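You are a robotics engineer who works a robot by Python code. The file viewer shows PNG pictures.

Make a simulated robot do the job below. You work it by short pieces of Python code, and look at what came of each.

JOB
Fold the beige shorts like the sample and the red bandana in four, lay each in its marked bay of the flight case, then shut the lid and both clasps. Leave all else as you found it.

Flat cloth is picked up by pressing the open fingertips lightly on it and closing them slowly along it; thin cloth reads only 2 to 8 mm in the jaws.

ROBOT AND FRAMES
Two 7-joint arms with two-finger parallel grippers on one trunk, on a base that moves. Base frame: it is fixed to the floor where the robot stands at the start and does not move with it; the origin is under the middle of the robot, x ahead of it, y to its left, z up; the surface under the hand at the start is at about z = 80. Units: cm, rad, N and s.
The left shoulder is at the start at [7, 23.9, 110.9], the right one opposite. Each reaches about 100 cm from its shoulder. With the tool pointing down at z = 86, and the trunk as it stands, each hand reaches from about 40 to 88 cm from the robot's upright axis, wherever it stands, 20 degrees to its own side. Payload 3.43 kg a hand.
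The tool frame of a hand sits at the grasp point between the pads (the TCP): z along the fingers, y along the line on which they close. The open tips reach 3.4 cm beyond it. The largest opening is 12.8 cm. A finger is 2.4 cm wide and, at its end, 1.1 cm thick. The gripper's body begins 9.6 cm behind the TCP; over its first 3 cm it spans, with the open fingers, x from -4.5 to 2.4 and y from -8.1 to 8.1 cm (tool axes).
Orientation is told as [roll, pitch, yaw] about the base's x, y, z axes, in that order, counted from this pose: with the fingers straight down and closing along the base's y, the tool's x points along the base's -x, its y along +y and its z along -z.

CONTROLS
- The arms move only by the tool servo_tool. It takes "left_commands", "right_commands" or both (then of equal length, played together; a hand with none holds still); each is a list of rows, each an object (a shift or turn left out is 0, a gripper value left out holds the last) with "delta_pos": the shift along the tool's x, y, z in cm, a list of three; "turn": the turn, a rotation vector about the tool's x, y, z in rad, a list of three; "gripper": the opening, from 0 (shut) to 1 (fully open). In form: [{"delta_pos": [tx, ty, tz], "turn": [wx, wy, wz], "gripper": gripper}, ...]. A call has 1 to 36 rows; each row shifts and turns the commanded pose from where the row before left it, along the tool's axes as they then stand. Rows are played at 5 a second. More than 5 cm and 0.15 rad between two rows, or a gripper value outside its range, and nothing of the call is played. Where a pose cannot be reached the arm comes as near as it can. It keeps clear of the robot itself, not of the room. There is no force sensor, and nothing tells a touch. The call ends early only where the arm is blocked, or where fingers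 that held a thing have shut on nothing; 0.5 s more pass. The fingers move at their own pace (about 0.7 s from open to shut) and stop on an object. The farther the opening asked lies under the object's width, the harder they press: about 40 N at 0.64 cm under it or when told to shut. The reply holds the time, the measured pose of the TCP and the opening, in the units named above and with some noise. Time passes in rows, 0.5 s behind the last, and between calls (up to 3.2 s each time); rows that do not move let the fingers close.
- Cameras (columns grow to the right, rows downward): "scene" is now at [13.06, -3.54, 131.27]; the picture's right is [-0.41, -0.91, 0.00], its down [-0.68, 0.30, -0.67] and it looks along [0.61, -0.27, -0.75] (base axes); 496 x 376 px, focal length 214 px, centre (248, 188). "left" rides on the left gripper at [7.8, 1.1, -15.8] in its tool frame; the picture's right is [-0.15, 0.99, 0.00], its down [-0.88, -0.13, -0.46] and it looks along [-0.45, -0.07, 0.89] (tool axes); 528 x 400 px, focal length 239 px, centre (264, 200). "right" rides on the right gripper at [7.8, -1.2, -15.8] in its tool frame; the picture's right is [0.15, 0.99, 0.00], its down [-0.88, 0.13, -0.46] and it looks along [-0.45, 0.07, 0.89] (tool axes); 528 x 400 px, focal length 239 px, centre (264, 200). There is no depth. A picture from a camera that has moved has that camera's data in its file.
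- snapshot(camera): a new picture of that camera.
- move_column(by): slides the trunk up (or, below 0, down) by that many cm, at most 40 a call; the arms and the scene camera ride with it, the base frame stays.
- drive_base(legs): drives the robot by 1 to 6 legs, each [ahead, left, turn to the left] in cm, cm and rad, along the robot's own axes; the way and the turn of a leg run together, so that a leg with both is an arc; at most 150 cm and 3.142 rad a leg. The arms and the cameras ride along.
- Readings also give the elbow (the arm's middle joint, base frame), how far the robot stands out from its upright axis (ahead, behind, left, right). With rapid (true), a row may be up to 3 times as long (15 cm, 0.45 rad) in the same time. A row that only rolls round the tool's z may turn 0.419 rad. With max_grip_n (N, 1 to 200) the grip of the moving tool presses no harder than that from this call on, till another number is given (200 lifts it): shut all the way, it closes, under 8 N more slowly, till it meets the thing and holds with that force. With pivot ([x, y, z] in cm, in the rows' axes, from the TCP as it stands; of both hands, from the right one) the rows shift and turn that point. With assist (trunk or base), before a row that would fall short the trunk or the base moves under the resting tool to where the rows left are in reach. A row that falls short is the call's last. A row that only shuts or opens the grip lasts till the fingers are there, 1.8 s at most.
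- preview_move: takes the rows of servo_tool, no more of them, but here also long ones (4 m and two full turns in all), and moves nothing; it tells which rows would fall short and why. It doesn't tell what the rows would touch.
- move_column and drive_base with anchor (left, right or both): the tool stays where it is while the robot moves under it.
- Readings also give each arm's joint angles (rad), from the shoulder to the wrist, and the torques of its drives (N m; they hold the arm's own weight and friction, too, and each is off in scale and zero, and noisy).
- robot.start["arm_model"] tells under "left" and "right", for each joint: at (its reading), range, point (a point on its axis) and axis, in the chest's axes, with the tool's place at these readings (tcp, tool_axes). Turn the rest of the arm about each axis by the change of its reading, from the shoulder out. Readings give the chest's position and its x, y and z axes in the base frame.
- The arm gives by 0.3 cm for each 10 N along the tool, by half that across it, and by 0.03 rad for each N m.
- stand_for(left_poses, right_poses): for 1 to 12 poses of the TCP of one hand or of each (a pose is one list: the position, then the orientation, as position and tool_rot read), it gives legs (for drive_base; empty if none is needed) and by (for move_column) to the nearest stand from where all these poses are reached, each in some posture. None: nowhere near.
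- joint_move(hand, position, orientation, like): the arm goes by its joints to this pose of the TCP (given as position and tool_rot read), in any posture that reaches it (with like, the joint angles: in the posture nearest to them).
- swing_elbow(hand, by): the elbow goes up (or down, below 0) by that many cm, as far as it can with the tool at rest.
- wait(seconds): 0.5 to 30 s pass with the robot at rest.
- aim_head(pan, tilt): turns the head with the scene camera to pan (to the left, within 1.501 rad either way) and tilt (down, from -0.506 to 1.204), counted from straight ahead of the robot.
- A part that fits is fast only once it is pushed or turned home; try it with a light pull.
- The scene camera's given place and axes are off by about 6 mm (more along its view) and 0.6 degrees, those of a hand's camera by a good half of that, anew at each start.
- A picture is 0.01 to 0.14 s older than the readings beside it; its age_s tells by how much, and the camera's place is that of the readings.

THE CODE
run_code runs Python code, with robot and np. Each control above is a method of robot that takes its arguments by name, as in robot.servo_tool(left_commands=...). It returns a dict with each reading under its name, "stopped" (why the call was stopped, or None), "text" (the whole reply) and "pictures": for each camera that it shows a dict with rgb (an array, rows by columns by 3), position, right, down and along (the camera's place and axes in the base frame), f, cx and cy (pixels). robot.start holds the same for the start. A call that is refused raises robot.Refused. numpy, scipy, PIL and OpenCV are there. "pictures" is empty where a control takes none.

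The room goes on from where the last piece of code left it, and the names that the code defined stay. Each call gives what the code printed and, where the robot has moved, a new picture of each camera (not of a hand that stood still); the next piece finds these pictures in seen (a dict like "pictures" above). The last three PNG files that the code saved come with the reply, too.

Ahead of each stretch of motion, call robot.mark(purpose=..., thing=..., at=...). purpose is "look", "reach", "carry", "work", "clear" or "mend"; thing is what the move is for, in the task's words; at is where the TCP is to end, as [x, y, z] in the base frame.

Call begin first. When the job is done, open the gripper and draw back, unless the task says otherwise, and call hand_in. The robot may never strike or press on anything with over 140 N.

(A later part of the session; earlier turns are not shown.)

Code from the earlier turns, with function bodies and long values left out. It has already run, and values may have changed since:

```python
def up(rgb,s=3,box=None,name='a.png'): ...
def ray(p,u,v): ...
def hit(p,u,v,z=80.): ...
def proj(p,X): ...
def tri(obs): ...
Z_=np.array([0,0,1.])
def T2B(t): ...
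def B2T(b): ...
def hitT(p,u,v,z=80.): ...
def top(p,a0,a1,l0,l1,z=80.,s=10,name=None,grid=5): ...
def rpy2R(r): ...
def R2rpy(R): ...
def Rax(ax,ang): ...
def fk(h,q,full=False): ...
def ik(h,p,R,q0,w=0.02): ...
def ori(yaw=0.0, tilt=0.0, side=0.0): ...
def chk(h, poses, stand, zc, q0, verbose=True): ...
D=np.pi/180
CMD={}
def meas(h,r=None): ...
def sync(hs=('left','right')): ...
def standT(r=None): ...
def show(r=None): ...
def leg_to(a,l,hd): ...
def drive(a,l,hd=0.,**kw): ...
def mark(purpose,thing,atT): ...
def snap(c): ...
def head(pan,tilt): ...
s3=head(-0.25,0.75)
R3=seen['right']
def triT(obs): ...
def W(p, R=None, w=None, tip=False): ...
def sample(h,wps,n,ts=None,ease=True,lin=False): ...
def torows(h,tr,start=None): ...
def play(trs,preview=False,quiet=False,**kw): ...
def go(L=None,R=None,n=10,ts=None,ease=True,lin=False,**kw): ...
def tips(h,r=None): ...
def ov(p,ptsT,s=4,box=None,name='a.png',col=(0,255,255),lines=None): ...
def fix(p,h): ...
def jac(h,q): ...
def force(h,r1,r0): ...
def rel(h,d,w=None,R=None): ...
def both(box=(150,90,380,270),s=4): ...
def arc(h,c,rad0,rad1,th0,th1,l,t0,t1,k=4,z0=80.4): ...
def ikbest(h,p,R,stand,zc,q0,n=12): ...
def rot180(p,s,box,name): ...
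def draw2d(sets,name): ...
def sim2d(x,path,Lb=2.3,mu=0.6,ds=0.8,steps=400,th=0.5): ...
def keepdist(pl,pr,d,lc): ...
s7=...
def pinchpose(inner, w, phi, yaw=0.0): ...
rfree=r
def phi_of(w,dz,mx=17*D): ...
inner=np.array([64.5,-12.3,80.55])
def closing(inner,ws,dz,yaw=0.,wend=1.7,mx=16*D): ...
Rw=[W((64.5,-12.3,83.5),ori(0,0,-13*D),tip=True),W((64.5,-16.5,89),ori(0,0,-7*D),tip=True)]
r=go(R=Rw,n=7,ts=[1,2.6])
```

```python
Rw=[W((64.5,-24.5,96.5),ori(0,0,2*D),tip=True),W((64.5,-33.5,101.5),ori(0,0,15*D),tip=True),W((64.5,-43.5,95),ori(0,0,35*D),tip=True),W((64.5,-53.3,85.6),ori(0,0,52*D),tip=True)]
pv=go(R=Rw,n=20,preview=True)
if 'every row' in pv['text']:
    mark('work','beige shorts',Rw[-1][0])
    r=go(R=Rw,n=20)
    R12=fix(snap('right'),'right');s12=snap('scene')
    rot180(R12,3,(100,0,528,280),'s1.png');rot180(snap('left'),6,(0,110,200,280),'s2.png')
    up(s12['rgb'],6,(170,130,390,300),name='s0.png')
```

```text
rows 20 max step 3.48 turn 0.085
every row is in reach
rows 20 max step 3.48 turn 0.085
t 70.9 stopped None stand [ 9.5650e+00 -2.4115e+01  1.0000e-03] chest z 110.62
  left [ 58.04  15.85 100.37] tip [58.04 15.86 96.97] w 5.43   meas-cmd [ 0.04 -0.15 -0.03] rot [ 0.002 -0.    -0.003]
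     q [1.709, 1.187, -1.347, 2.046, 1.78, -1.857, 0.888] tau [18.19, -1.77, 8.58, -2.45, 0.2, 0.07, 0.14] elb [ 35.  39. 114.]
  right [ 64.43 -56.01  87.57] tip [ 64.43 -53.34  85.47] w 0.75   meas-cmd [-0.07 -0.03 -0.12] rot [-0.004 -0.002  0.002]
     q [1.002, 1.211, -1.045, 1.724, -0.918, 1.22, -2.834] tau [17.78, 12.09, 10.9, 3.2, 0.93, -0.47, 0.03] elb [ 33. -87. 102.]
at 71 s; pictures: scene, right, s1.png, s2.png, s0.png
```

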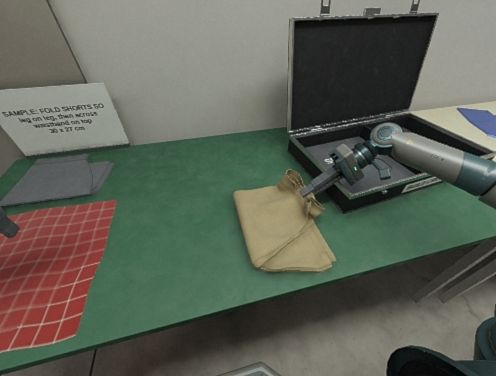

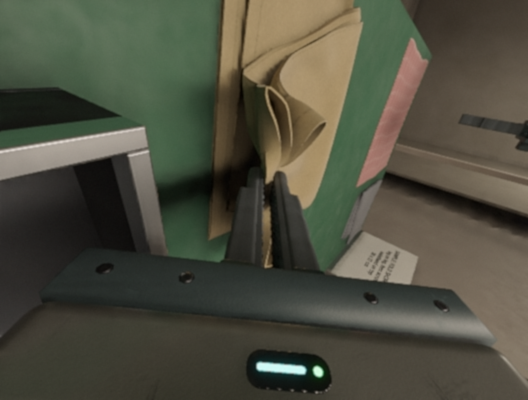

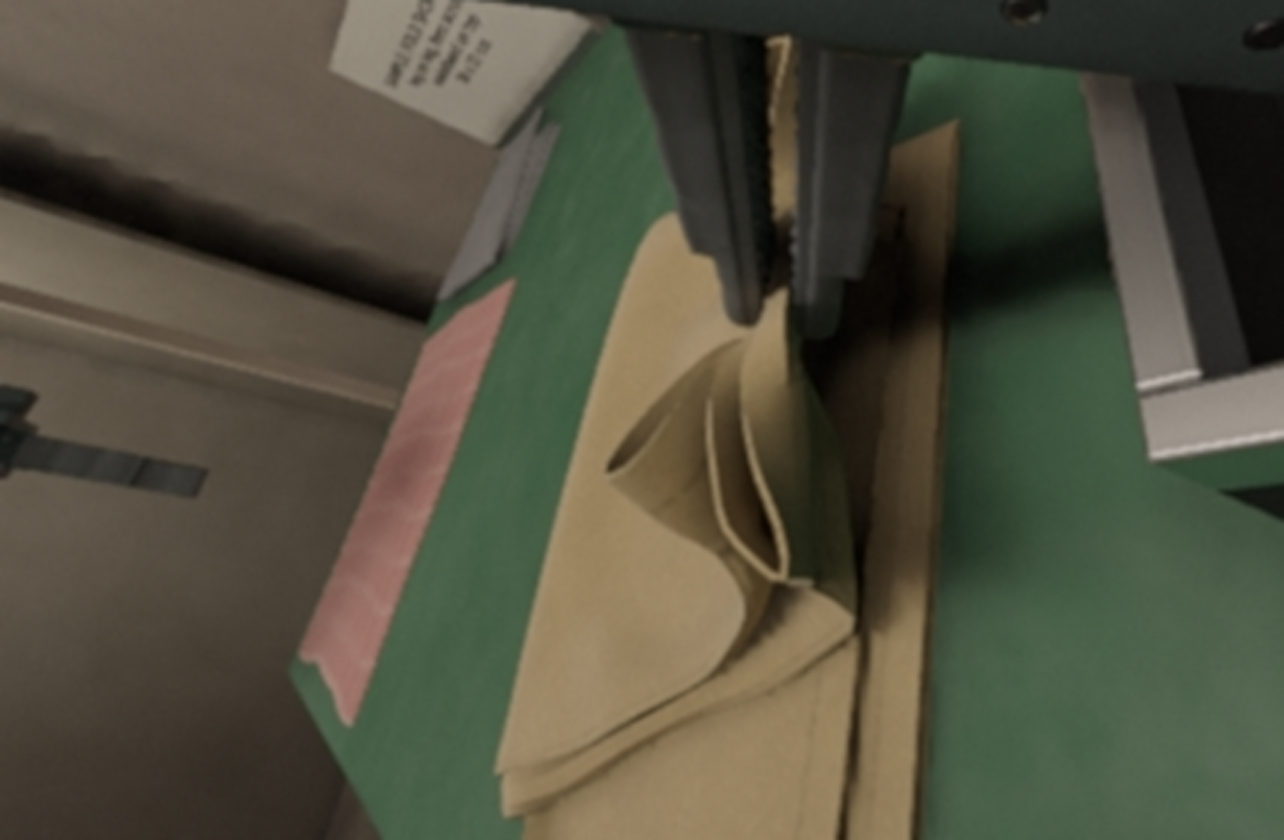

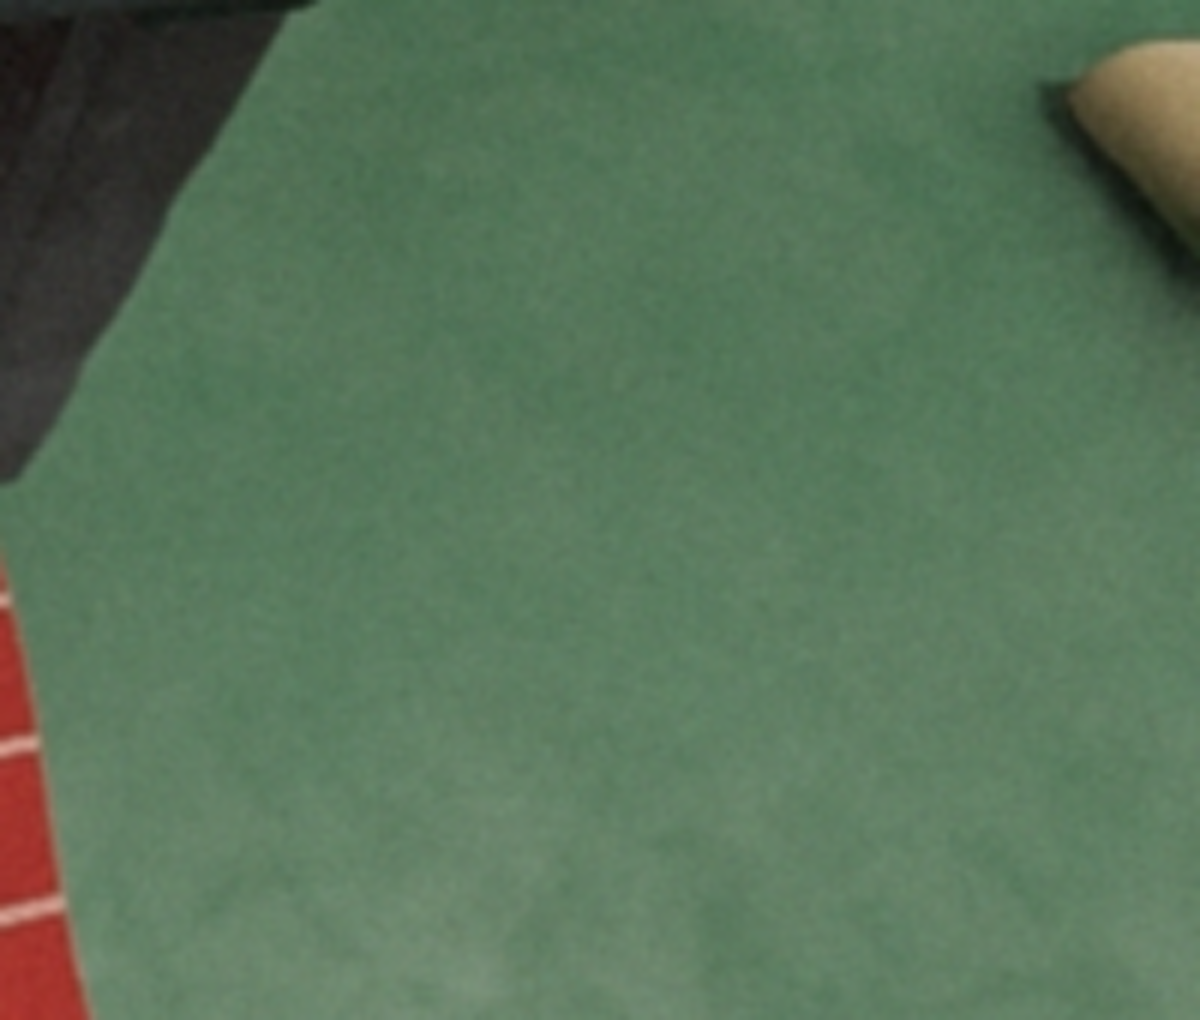

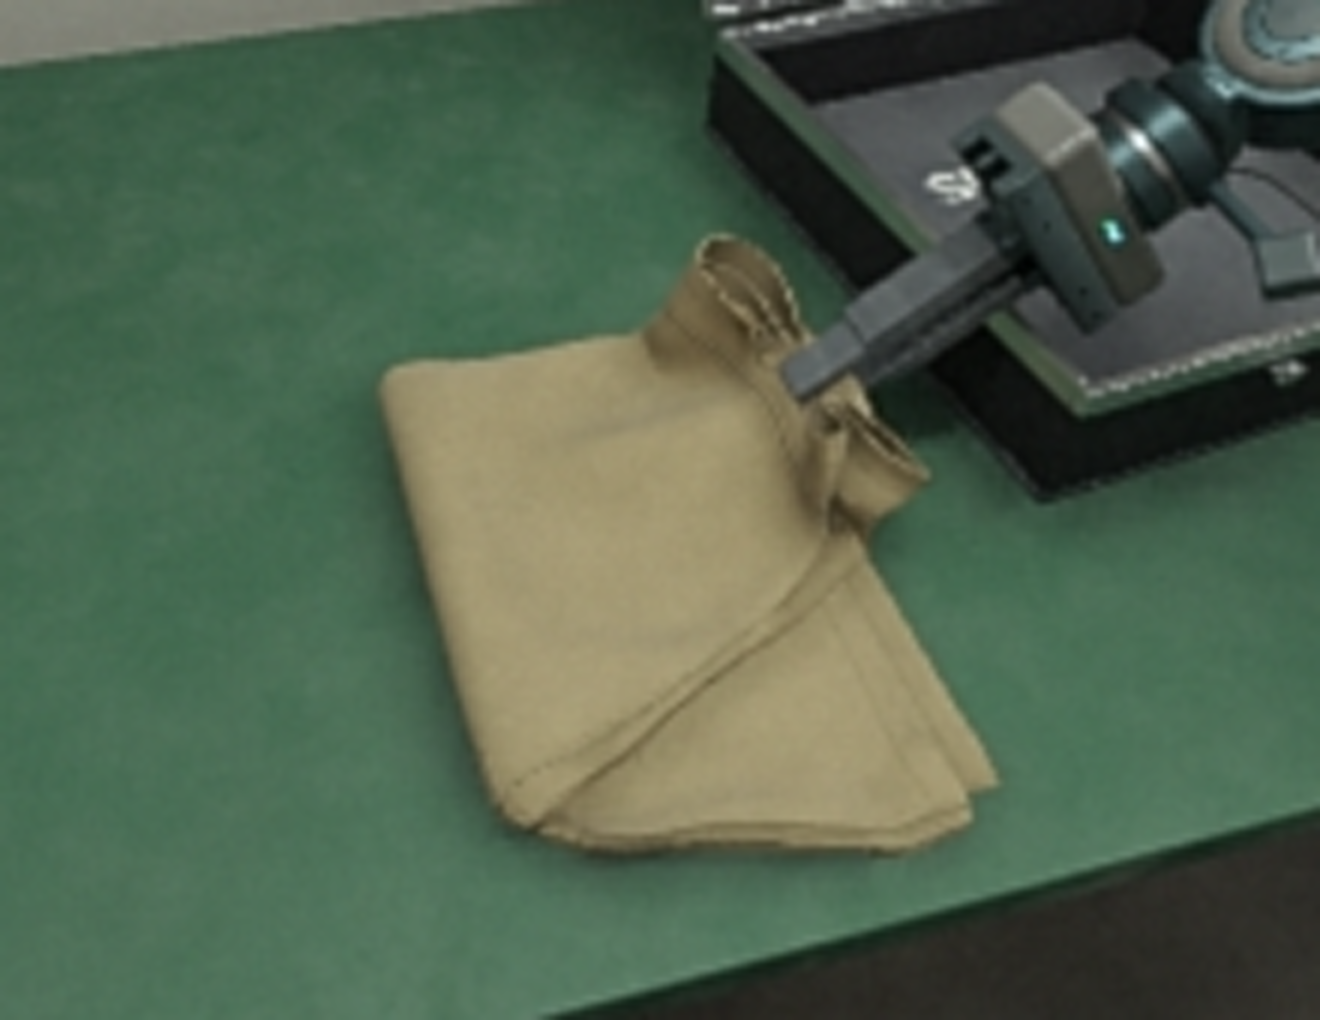

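```python
top(s12,38,82,-70,-25,z=81.3,s=22,name='t0.png',grid=2)
print(hitT(s12,170+383/6,130+385/6,81.3),hitT(s12,170+492/6,130+800/6,81.3),hitT(s12,170+998/6,130+783/6,80.3))
```

```text
[ 73.8 -33.9  81.3] [ 48.6 -33.4  81.3] [ 44.5 -54.8  80.3]
at 71 s; pictures: t0.png
```

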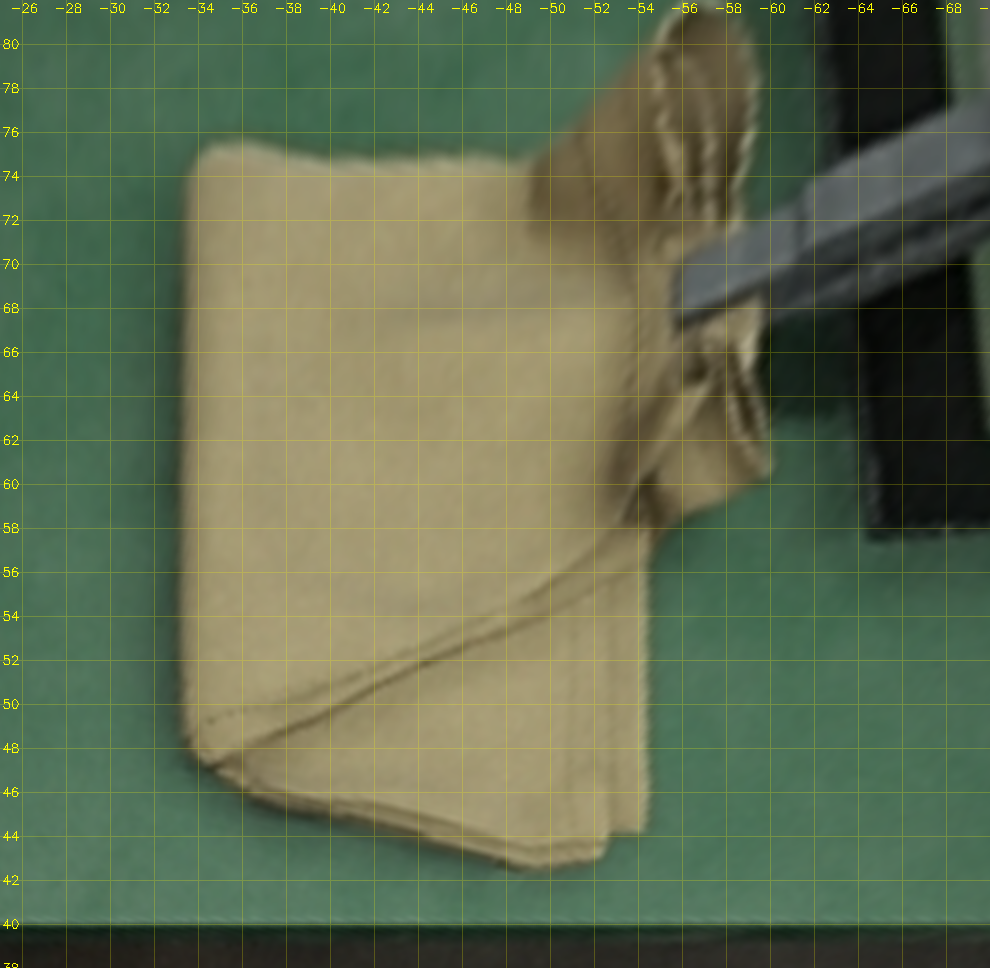

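```python
print(triT([(R12,144.7,126.7),(s3,1030/3,683/3),(s12,170+1082/6,130+412/6)]))
o48=ori(0,0,48*D)
Rw=[W((64.5,-57.2,85.5),o48,tip=True)]
mark('work','beige shorts',Rw[-1][0])
r=go(R=Rw,n=5)
s13=snap('scene');print(hitT(s13,170+383/6,130+385/6,81.3))
top(s13,38,82,-70,-25,z=81.3,s=22,name='t0.png',grid=2)
rot180(snap('right'),3,(100,0,528,280),'s1.png')
```

```text
(array([ 58.2, -64.9,  87.4]), [[np.float64(-11.1), np.float64(-19.7)], [np.float64(-0.4), np.float64(-1.1)], [np.float64(-1.3), np.float64(-1.0)]])
rows 5 max step 0.96 turn 0.018
t 72.5 stopped None stand [ 9.5650e+00 -2.4115e+01  1.0000e-03] chest z 110.62
  left [ 58.04  15.86 100.36] tip [58.04 15.87 96.96] w 5.43   meas-cmd [ 0.04 -0.14 -0.04] rot [ 0.002 -0.    -0.003]
     q [1.709, 1.187, -1.347, 2.046, 1.78, -1.857, 0.888] tau [17.85, -1.69, 8.62, -2.35, 0.15, 0.0, 0.08] elb [ 35.  39. 114.]
  right [ 64.43 -59.74  87.66] tip [ 64.43 -57.21  85.39] w 0.75   meas-cmd [-0.07 -0.01 -0.12] rot [ 0.002 -0.002  0.002]
     q [1.019, 1.239, -1.037, 1.677, -0.946, 1.297, -2.857] tau [18.46, 11.37, 11.12, 2.63, 0.92, -0.3, -0.07] elb [ 32. -87. 103.]
[ 73.8 -33.9  81.3]
at 72 s; pictures: scene, right, t0.png, s1.png
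```

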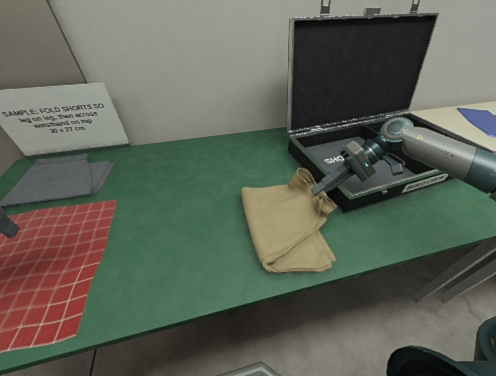

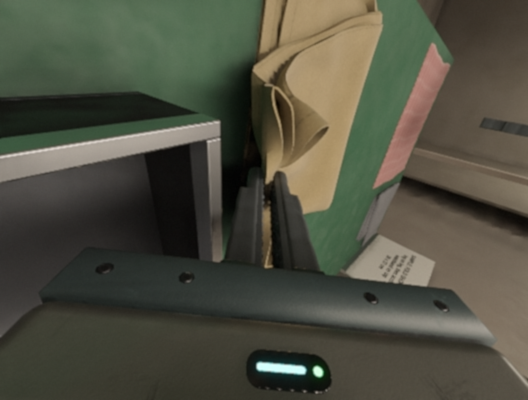

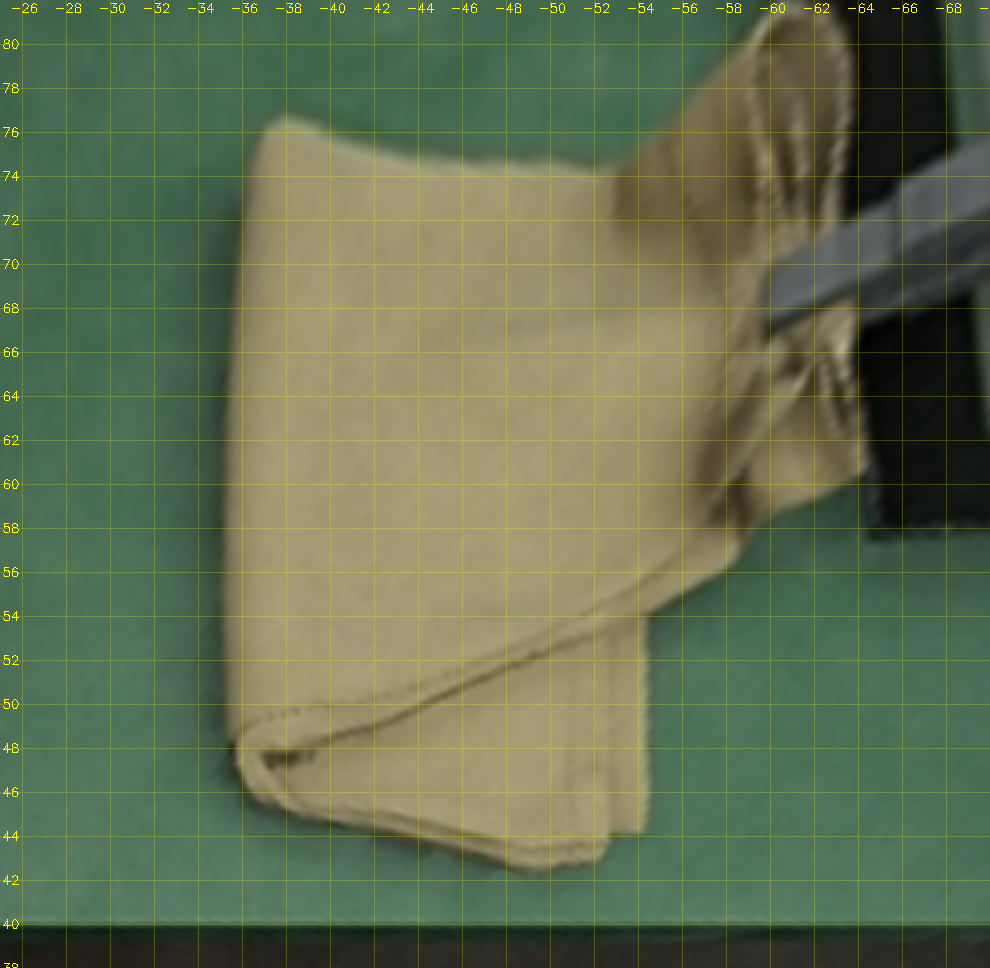

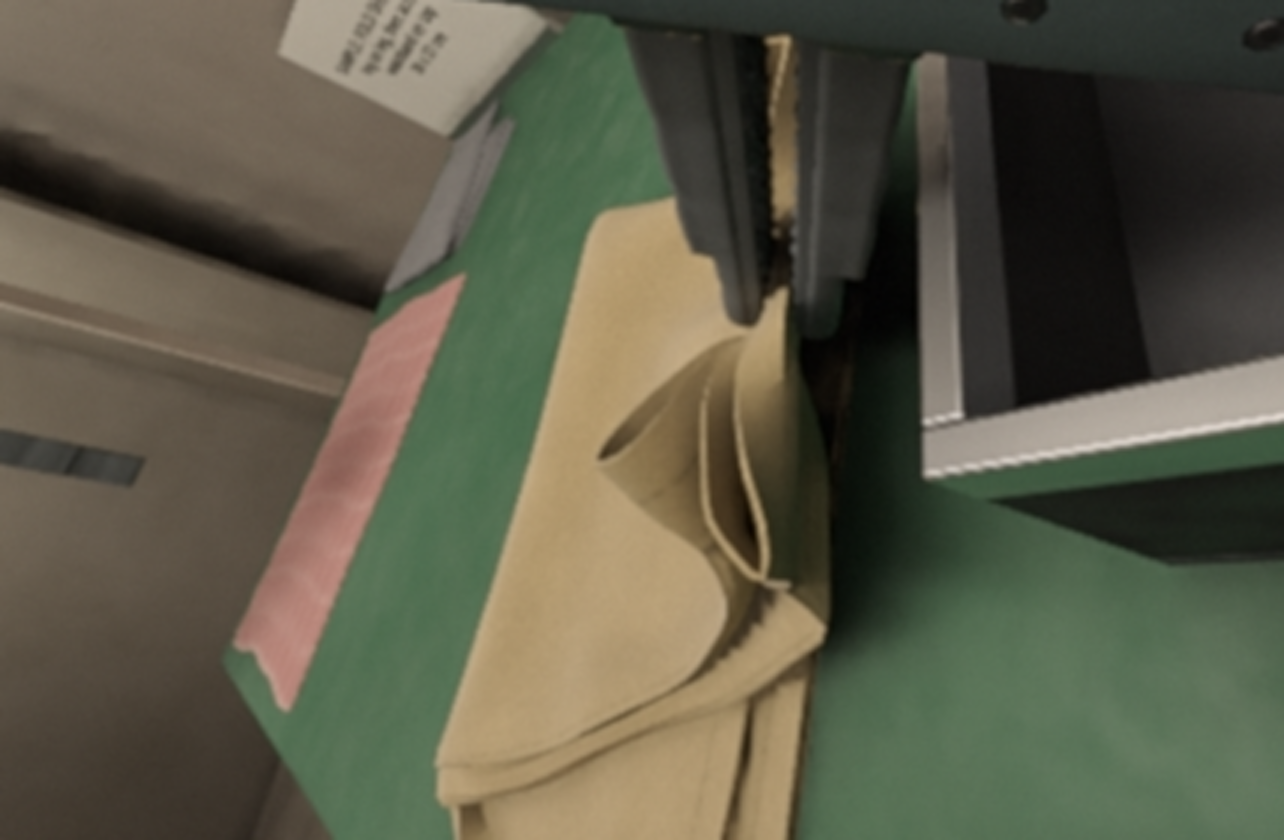

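```python
R13=fix(seen['right'],'right')
print(triT([(R12,144.7,126.7),(R13,219.7,121.7)]),triT([(R12,144.7,126.7),(R13,219.7,121.7),(fix(R3,'right'),267,171)]))
p,Rr=CMD['right']
Rw=[W(p+np.array([0,-0.2,0.5]),Rr,2.4),W(p+np.array([0,-3.5,4.2]),ori(0,0,42*D),2.8),W(p+np.array([-1,-1,13]),ori(0,0,15*D),6)]
mark('clear','beige shorts',Rw[-1][0])
r=go(R=Rw,n=9,ts=[2,4.5,9],ease=False)
s13=snap('scene');R14=fix(snap('right'),'right')
top(s13,38,82,-70,-25,z=81.3,s=22,name='t0.png',grid=2)
rot180(R14,3,(100,0,528,280),'s1.png');up(s13['rgb'],6,(170,130,390,300),name='s0.png')
```

```text
(array([ 58.6, -65.1,  88.4]), [[np.float64(0.0), np.float64(-0.1)], [np.float64(-0.0), np.float64(0.0)]]) (array([ 58.3, -65.4,  88.7]), [[np.float64(-5.9), np.float64(-8.4)], [np.float64(-0.8), np.float64(-6.3)], [np.float64(0.4), np.float64(5.0)]])
rows 9 max step 2.58 turn 0.105
t 74.9 stopped None stand [ 9.5650e+00 -2.4115e+01  1.0000e-03] chest z 110.6
  left [ 58.03  15.85 100.37] tip [58.03 15.86 96.97] w 5.43   meas-cmd [ 0.03 -0.15 -0.03] rot [ 0.002 -0.    -0.003]
     q [1.709, 1.187, -1.346, 2.046, 1.782, -1.857, 0.888] tau [18.39, -1.66, 8.29, -2.42, 0.22, 0.09, 0.01] elb [ 35.  39. 114.]
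  right [ 63.44 -60.78 100.7 ] tip [ 63.44 -59.91  97.41] w 6.0   meas-cmd [-0.06 -0.05 -0.08] rot [-0.004  0.    -0.003]
     q [1.475, 1.122, -1.072, 1.847, -1.302, 1.796, -2.346] tau [20.02, 1.94, 9.6, 1.06, 0.39, -0.24, -0.06] elb [ 38. -85. 110.]
at 75 s; pictures: scene, right, t0.png, s1.png, s0.png
```

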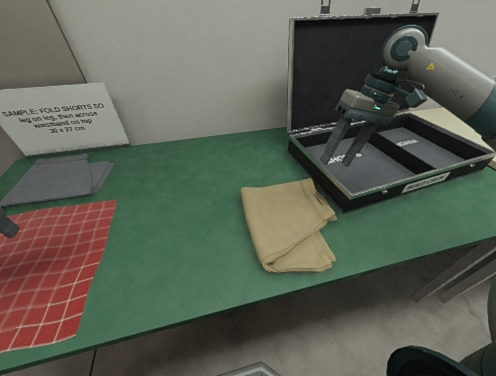

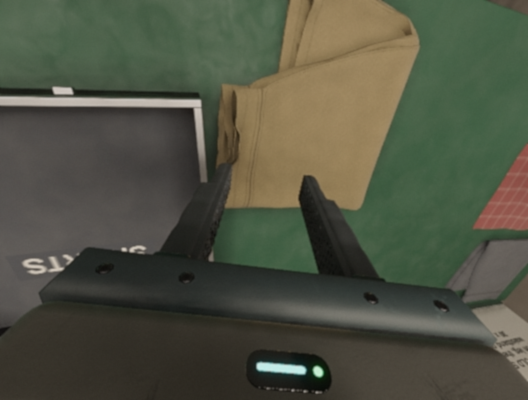

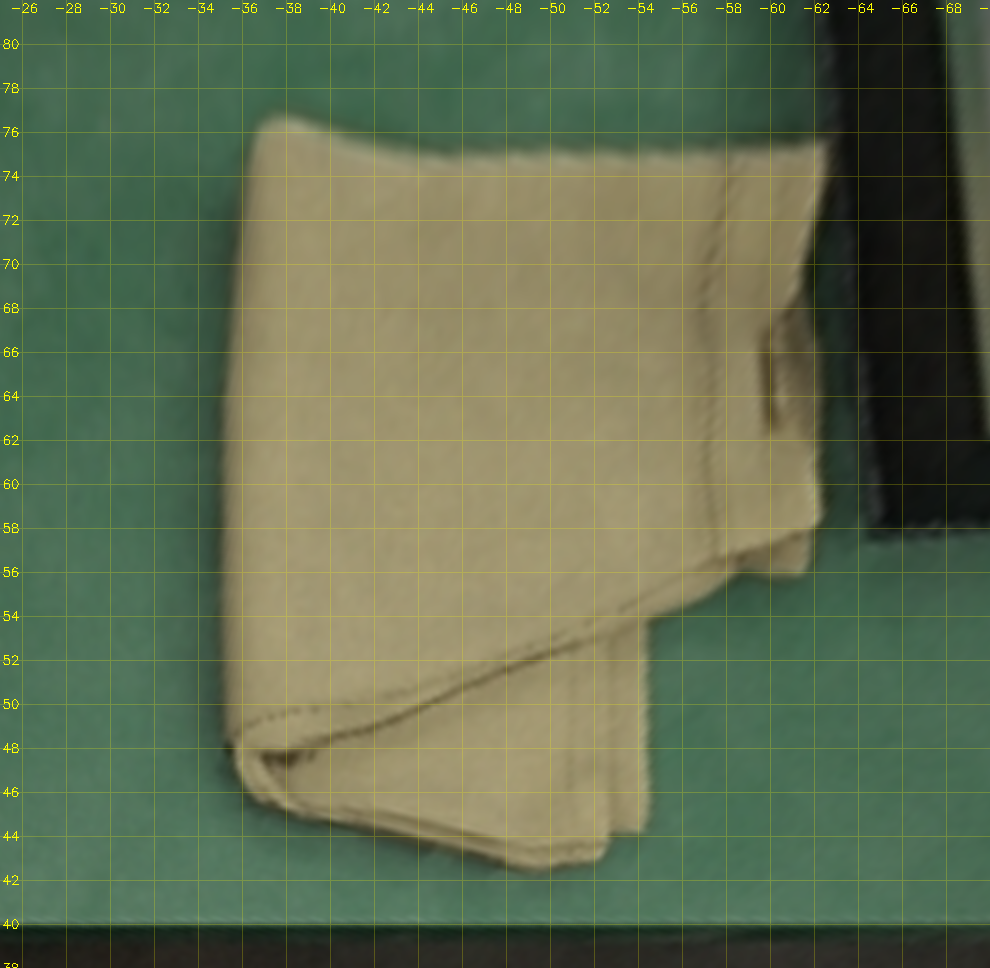

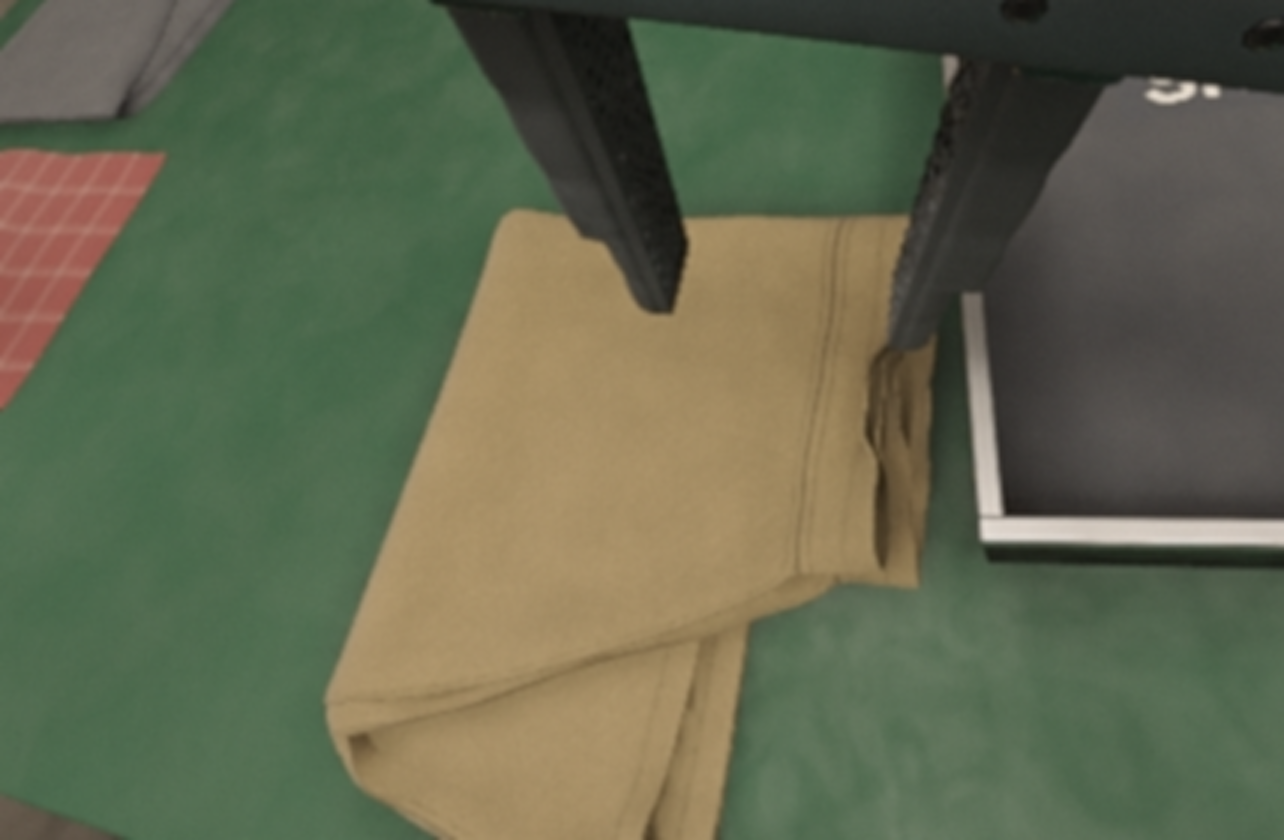

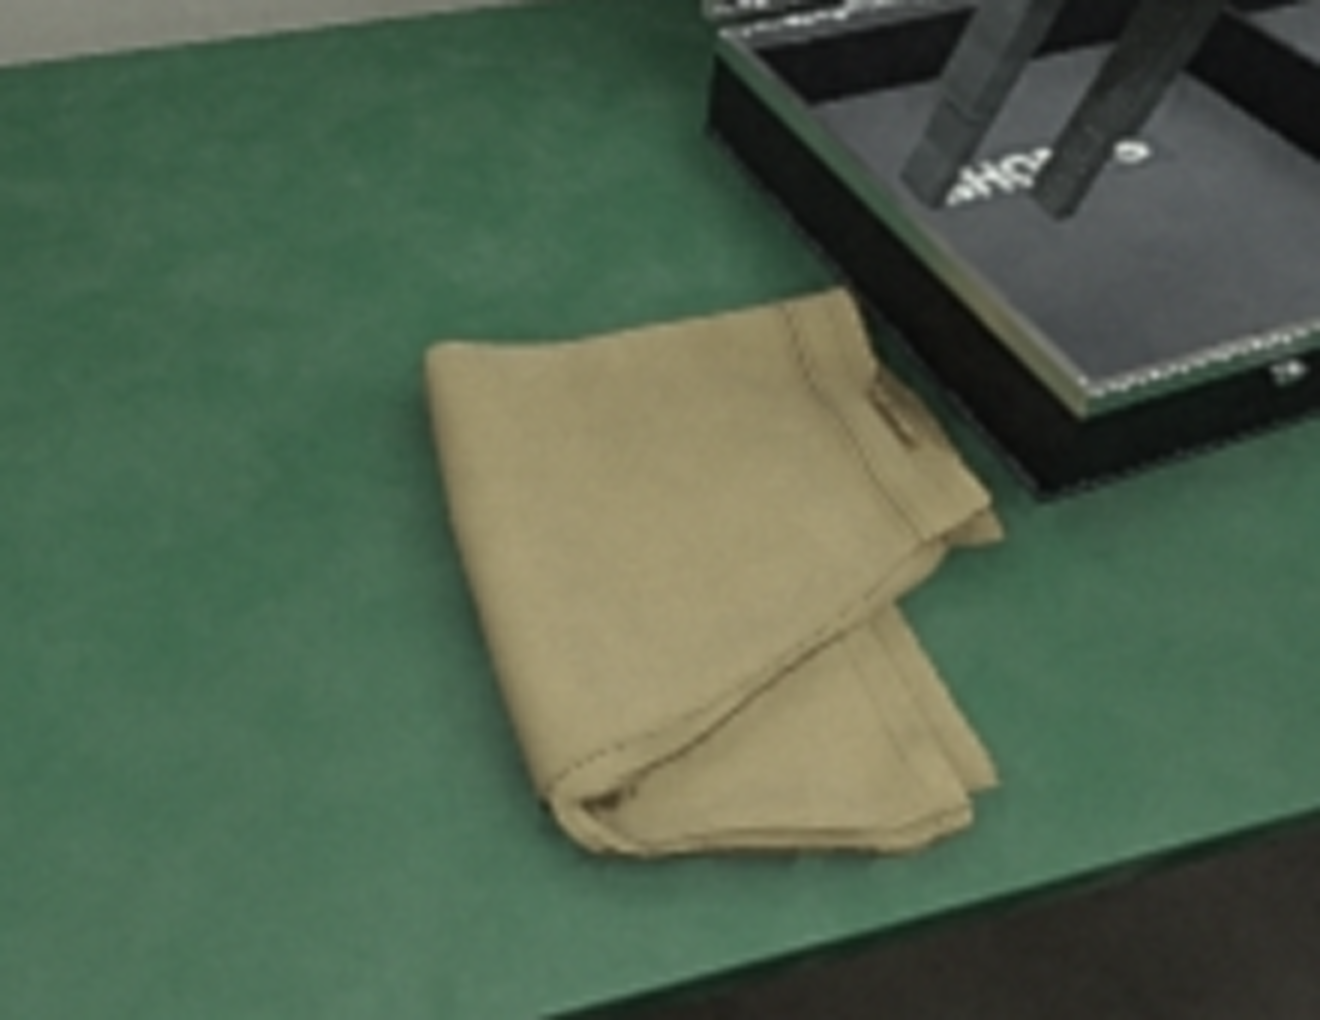

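```python
up(s13['rgb'],6,(276,95,496,225),name='s0.png')
up(s7['rgb'],8,(245,85,425,175),name='s1.png')
top(R14,54,90,-100,-56,z=88.4,s=25,name='t1.png',grid=2);
```

```text
at 75 s; pictures: s0.png, s1.png, t1.png
```

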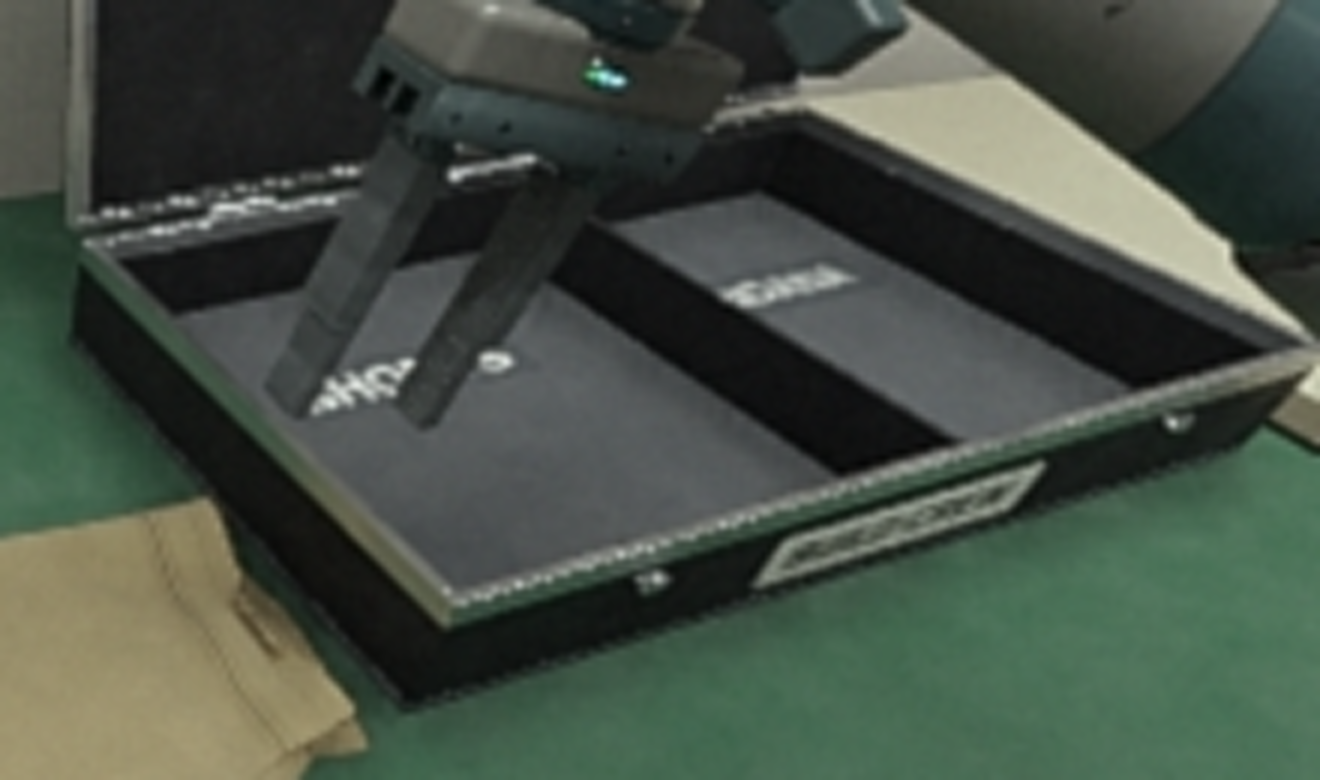

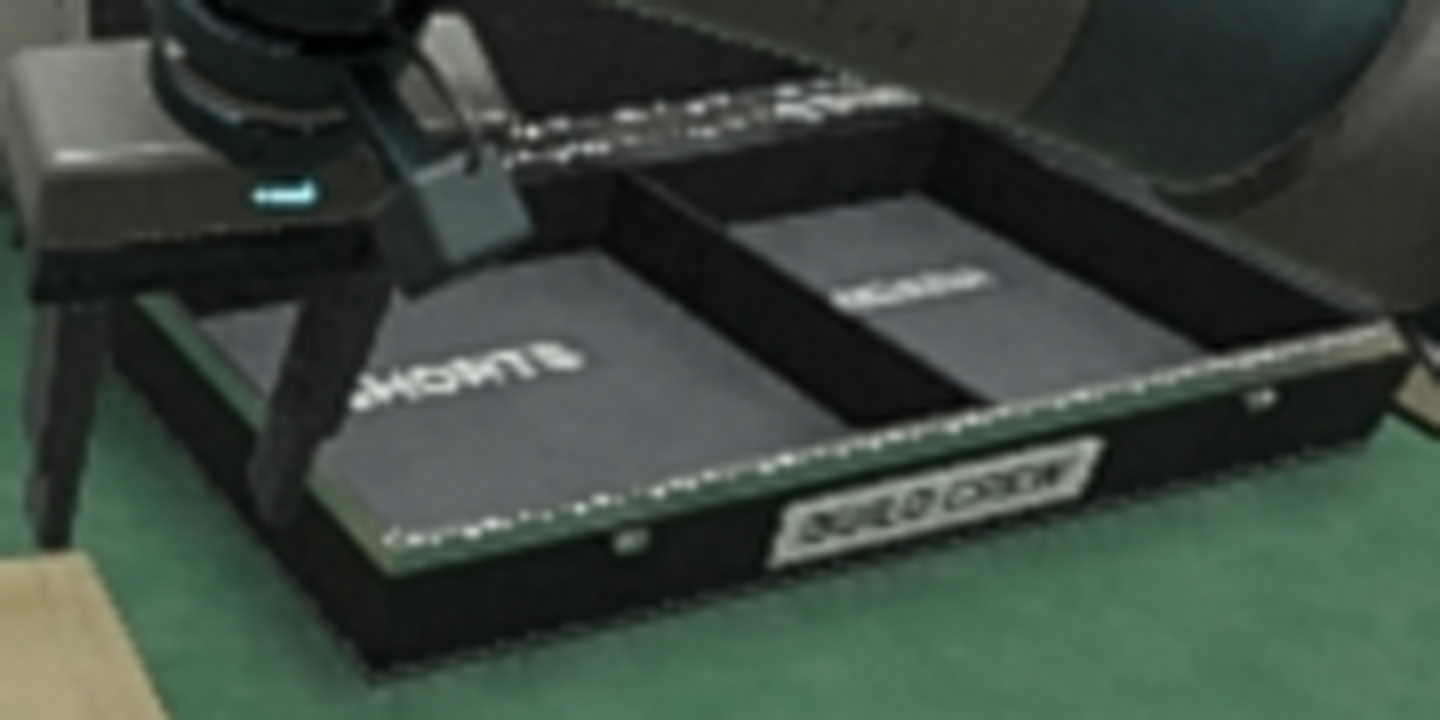

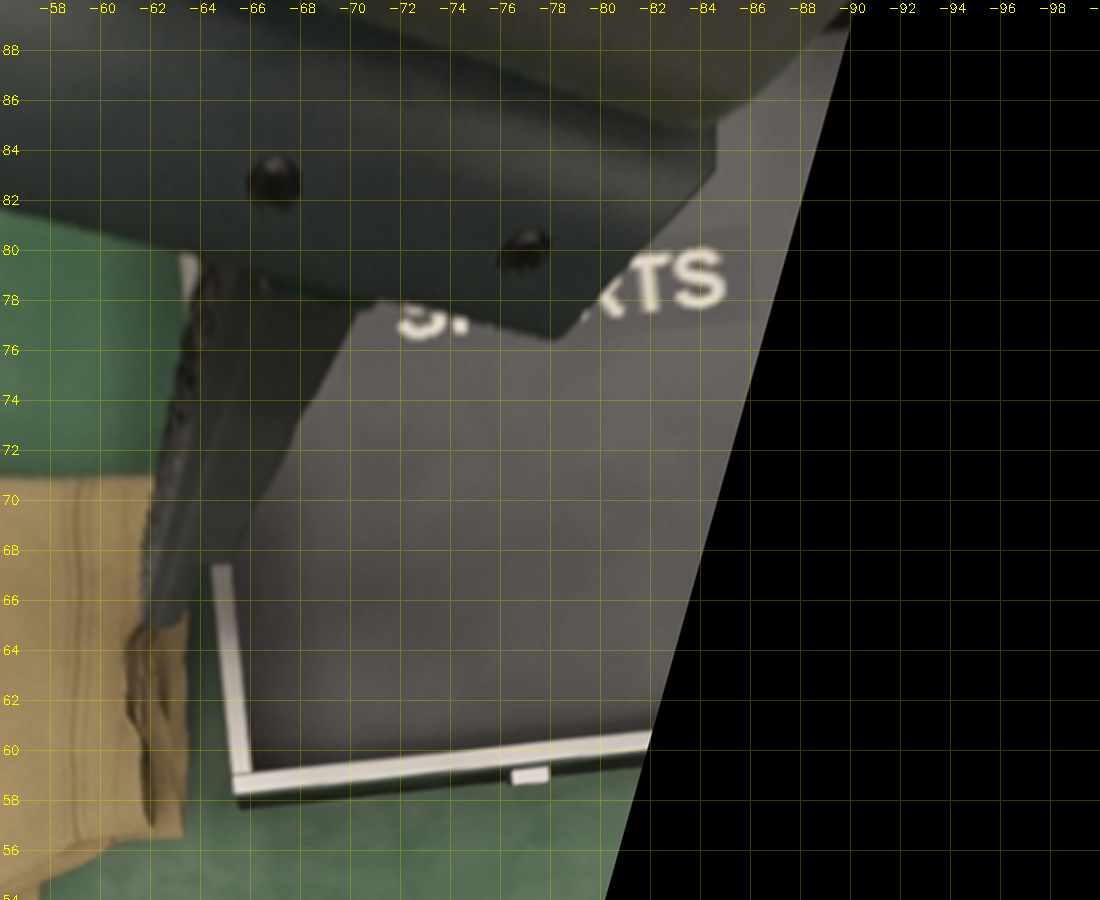

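```python
for n,(u,v) in dict(FL=(452,603),BL=(85,243),BR=(805,108),FR=(1320,345)).items(): print(n,hitT(s13,276+u/6,95+v/6,88.4))
for n,(u,v,z) in dict(FL=(393,545,88.4),FR=(1410,333,88.4),divB=(620,170,87.8),divF=(990,402,87.8),flS=(603,249,81),flS2=(850,425,81),flB=(916,194,81),flB2=(1205,348,81),flL=(200,320,81)).items(): print(n,hitT(s7,245+u/8,85+v/8,z))
CY=5.4*D;CO=np.array([58.3,-65.3,0]);CA=np.array([np.cos(CY),np.sin(CY),0]);CR=np.array([np.sin(CY),-np.cos(CY),0])
def C2T(d,w,z): return CO+CA*d+CR*w+Z_*z   # d: depth from the front outer face, w: to the right from the left outer face
def T2C(t): t=np.array(t,float)-CO;return np.round([t@CA,t@CR,t[2]],1)
print(T2C(hitT(s13,276+85/6,95+243/6,88.4)),T2C(hitT(s13,276+805/6,95+108/6,88.4)),T2C(hitT(s7,245+1410/8,85+333/8,88.4)))
for z in(80.6,81.2):
    print(z,[T2C(hitT(s7,245+u/8,85+v/8,z)) for u,v in((603,249),(850,425),(916,194),(1205,348),(200,320))])
print([T2C(hitT(s7,245+u/8,85+v/8,87.8)) for u,v in((620,170),(990,402))])
```

```text
FL [ 58.  -65.1  88.4]
BL [ 93.9 -61.3  88.4]
BR [  99.6 -124.3   88.4]
FR [  64.4 -128.4   88.4]
FL [ 57.5 -65.3  88.4]
FR [  62.6 -125.9   88.4]
divB [ 93.7 -96.4  87.8]
divF [  62.7 -100.4   87.8]
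flS [ 96.7 -98.6  81. ]
flS2 [  72.3 -101.2   81. ]
flB [  99.3 -124.6   81. ]
flB2 [  75.  -127.8   81. ]
flL [ 93.7 -69.   81. ]
[35.8 -0.6 88.4] [35.6 62.6 88.4] [-1.4 60.7 88.4]
80.6 [array([35.8, 37.3, 80.6]), array([11. , 37.6, 80.6]), array([36. , 63.7, 80.6]), array([11.3, 64.6, 80.6]), array([35.7,  7.4, 80.6])]
81.2 [array([34.7, 36.4, 81.2]), array([10.3, 36.7, 81.2]), array([34.9, 62.5, 81.2]), array([10.5, 63.5, 81.2]), array([34.6,  6.8, 81.2])]
[array([32.3, 34.3, 87.8]), array([ 1.1, 35.4, 87.8])]
at 75 s; pictures: none, as the robot has not moved
```

```python
def pinchpose(inner,w,phi,yaw=0.,tilt=0.):
    R=Rax([0,0,1],yaw)@ori(0,tilt,-phi)
    return W(np.array(inner,float)+R[:,1]*w/2+Z_*1.2*abs(np.sin(tilt)),R,w,tip=True)
Lw=[W((69,-12,94),ori(0,0,-4*D),6,tip=True),pinchpose((69.5,-41.2,87),6.2,9.5*D)]
Rw=[W((54.5,-50,94),ori(0,7*D,0),6,tip=True),pinchpose((52,-40.5,87),6.2,9.5*D,tilt=10*D)]
pv=go(Lw,Rw,n=16,ts=[1,2],preview=True)
if 'every row' in pv['text']:
    mark('reach','beige shorts',Lw[-1][0])
    r=go(Lw,Rw,n=16,ts=[1,2])
    R15=fix(snap('right'),'right');L15=fix(snap('left'),'left');s15=snap('scene')
    top(R15,38,80,-66,-26,z=81.5,s=22,name='t1.png',grid=2);top(L15,38,80,-66,-26,z=81.5,s=22,name='t2.png',grid=2)
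    up(s15['rgb'],4,(130,40,400,300),name='s0.png')
```

```text
rows 16 max step 4.96 turn 0.046
every row is in reach
rows 16 max step 4.96 turn 0.046
t 79.6 stopped None stand [ 9.5650e+00 -2.4115e+01  1.0000e-03] chest z 110.6
  left [ 69.44 -37.56  89.77] tip [ 69.43 -38.12  86.42] w 6.03   meas-cmd [-0.06  0.03 -0.07] rot [-0.     0.002 -0.003]
     q [1.548, 0.037, -1.463, 1.421, 1.56, -1.51, 1.377] tau [30.0, 1.12, 9.36, -0.88, 0.17, 0.24, 0.14] elb [ 59.  -1. 110.]
  right [ 51.36 -36.91  89.91] tip [ 51.95 -37.46  86.61] w 6.3   meas-cmd [-0.05 -0.02 -0.09] rot [ 0.002  0.001 -0.004]
     q [1.705, 0.511, -1.63, 2.436, -1.6, 1.7, -1.232] tau [22.74, -0.12, 8.45, 0.97, 0.04, 0.12, -0.03] elb [ 55. -66. 116.]
at 80 s; pictures: scene, right, left, t1.png, t2.png, s0.png
```

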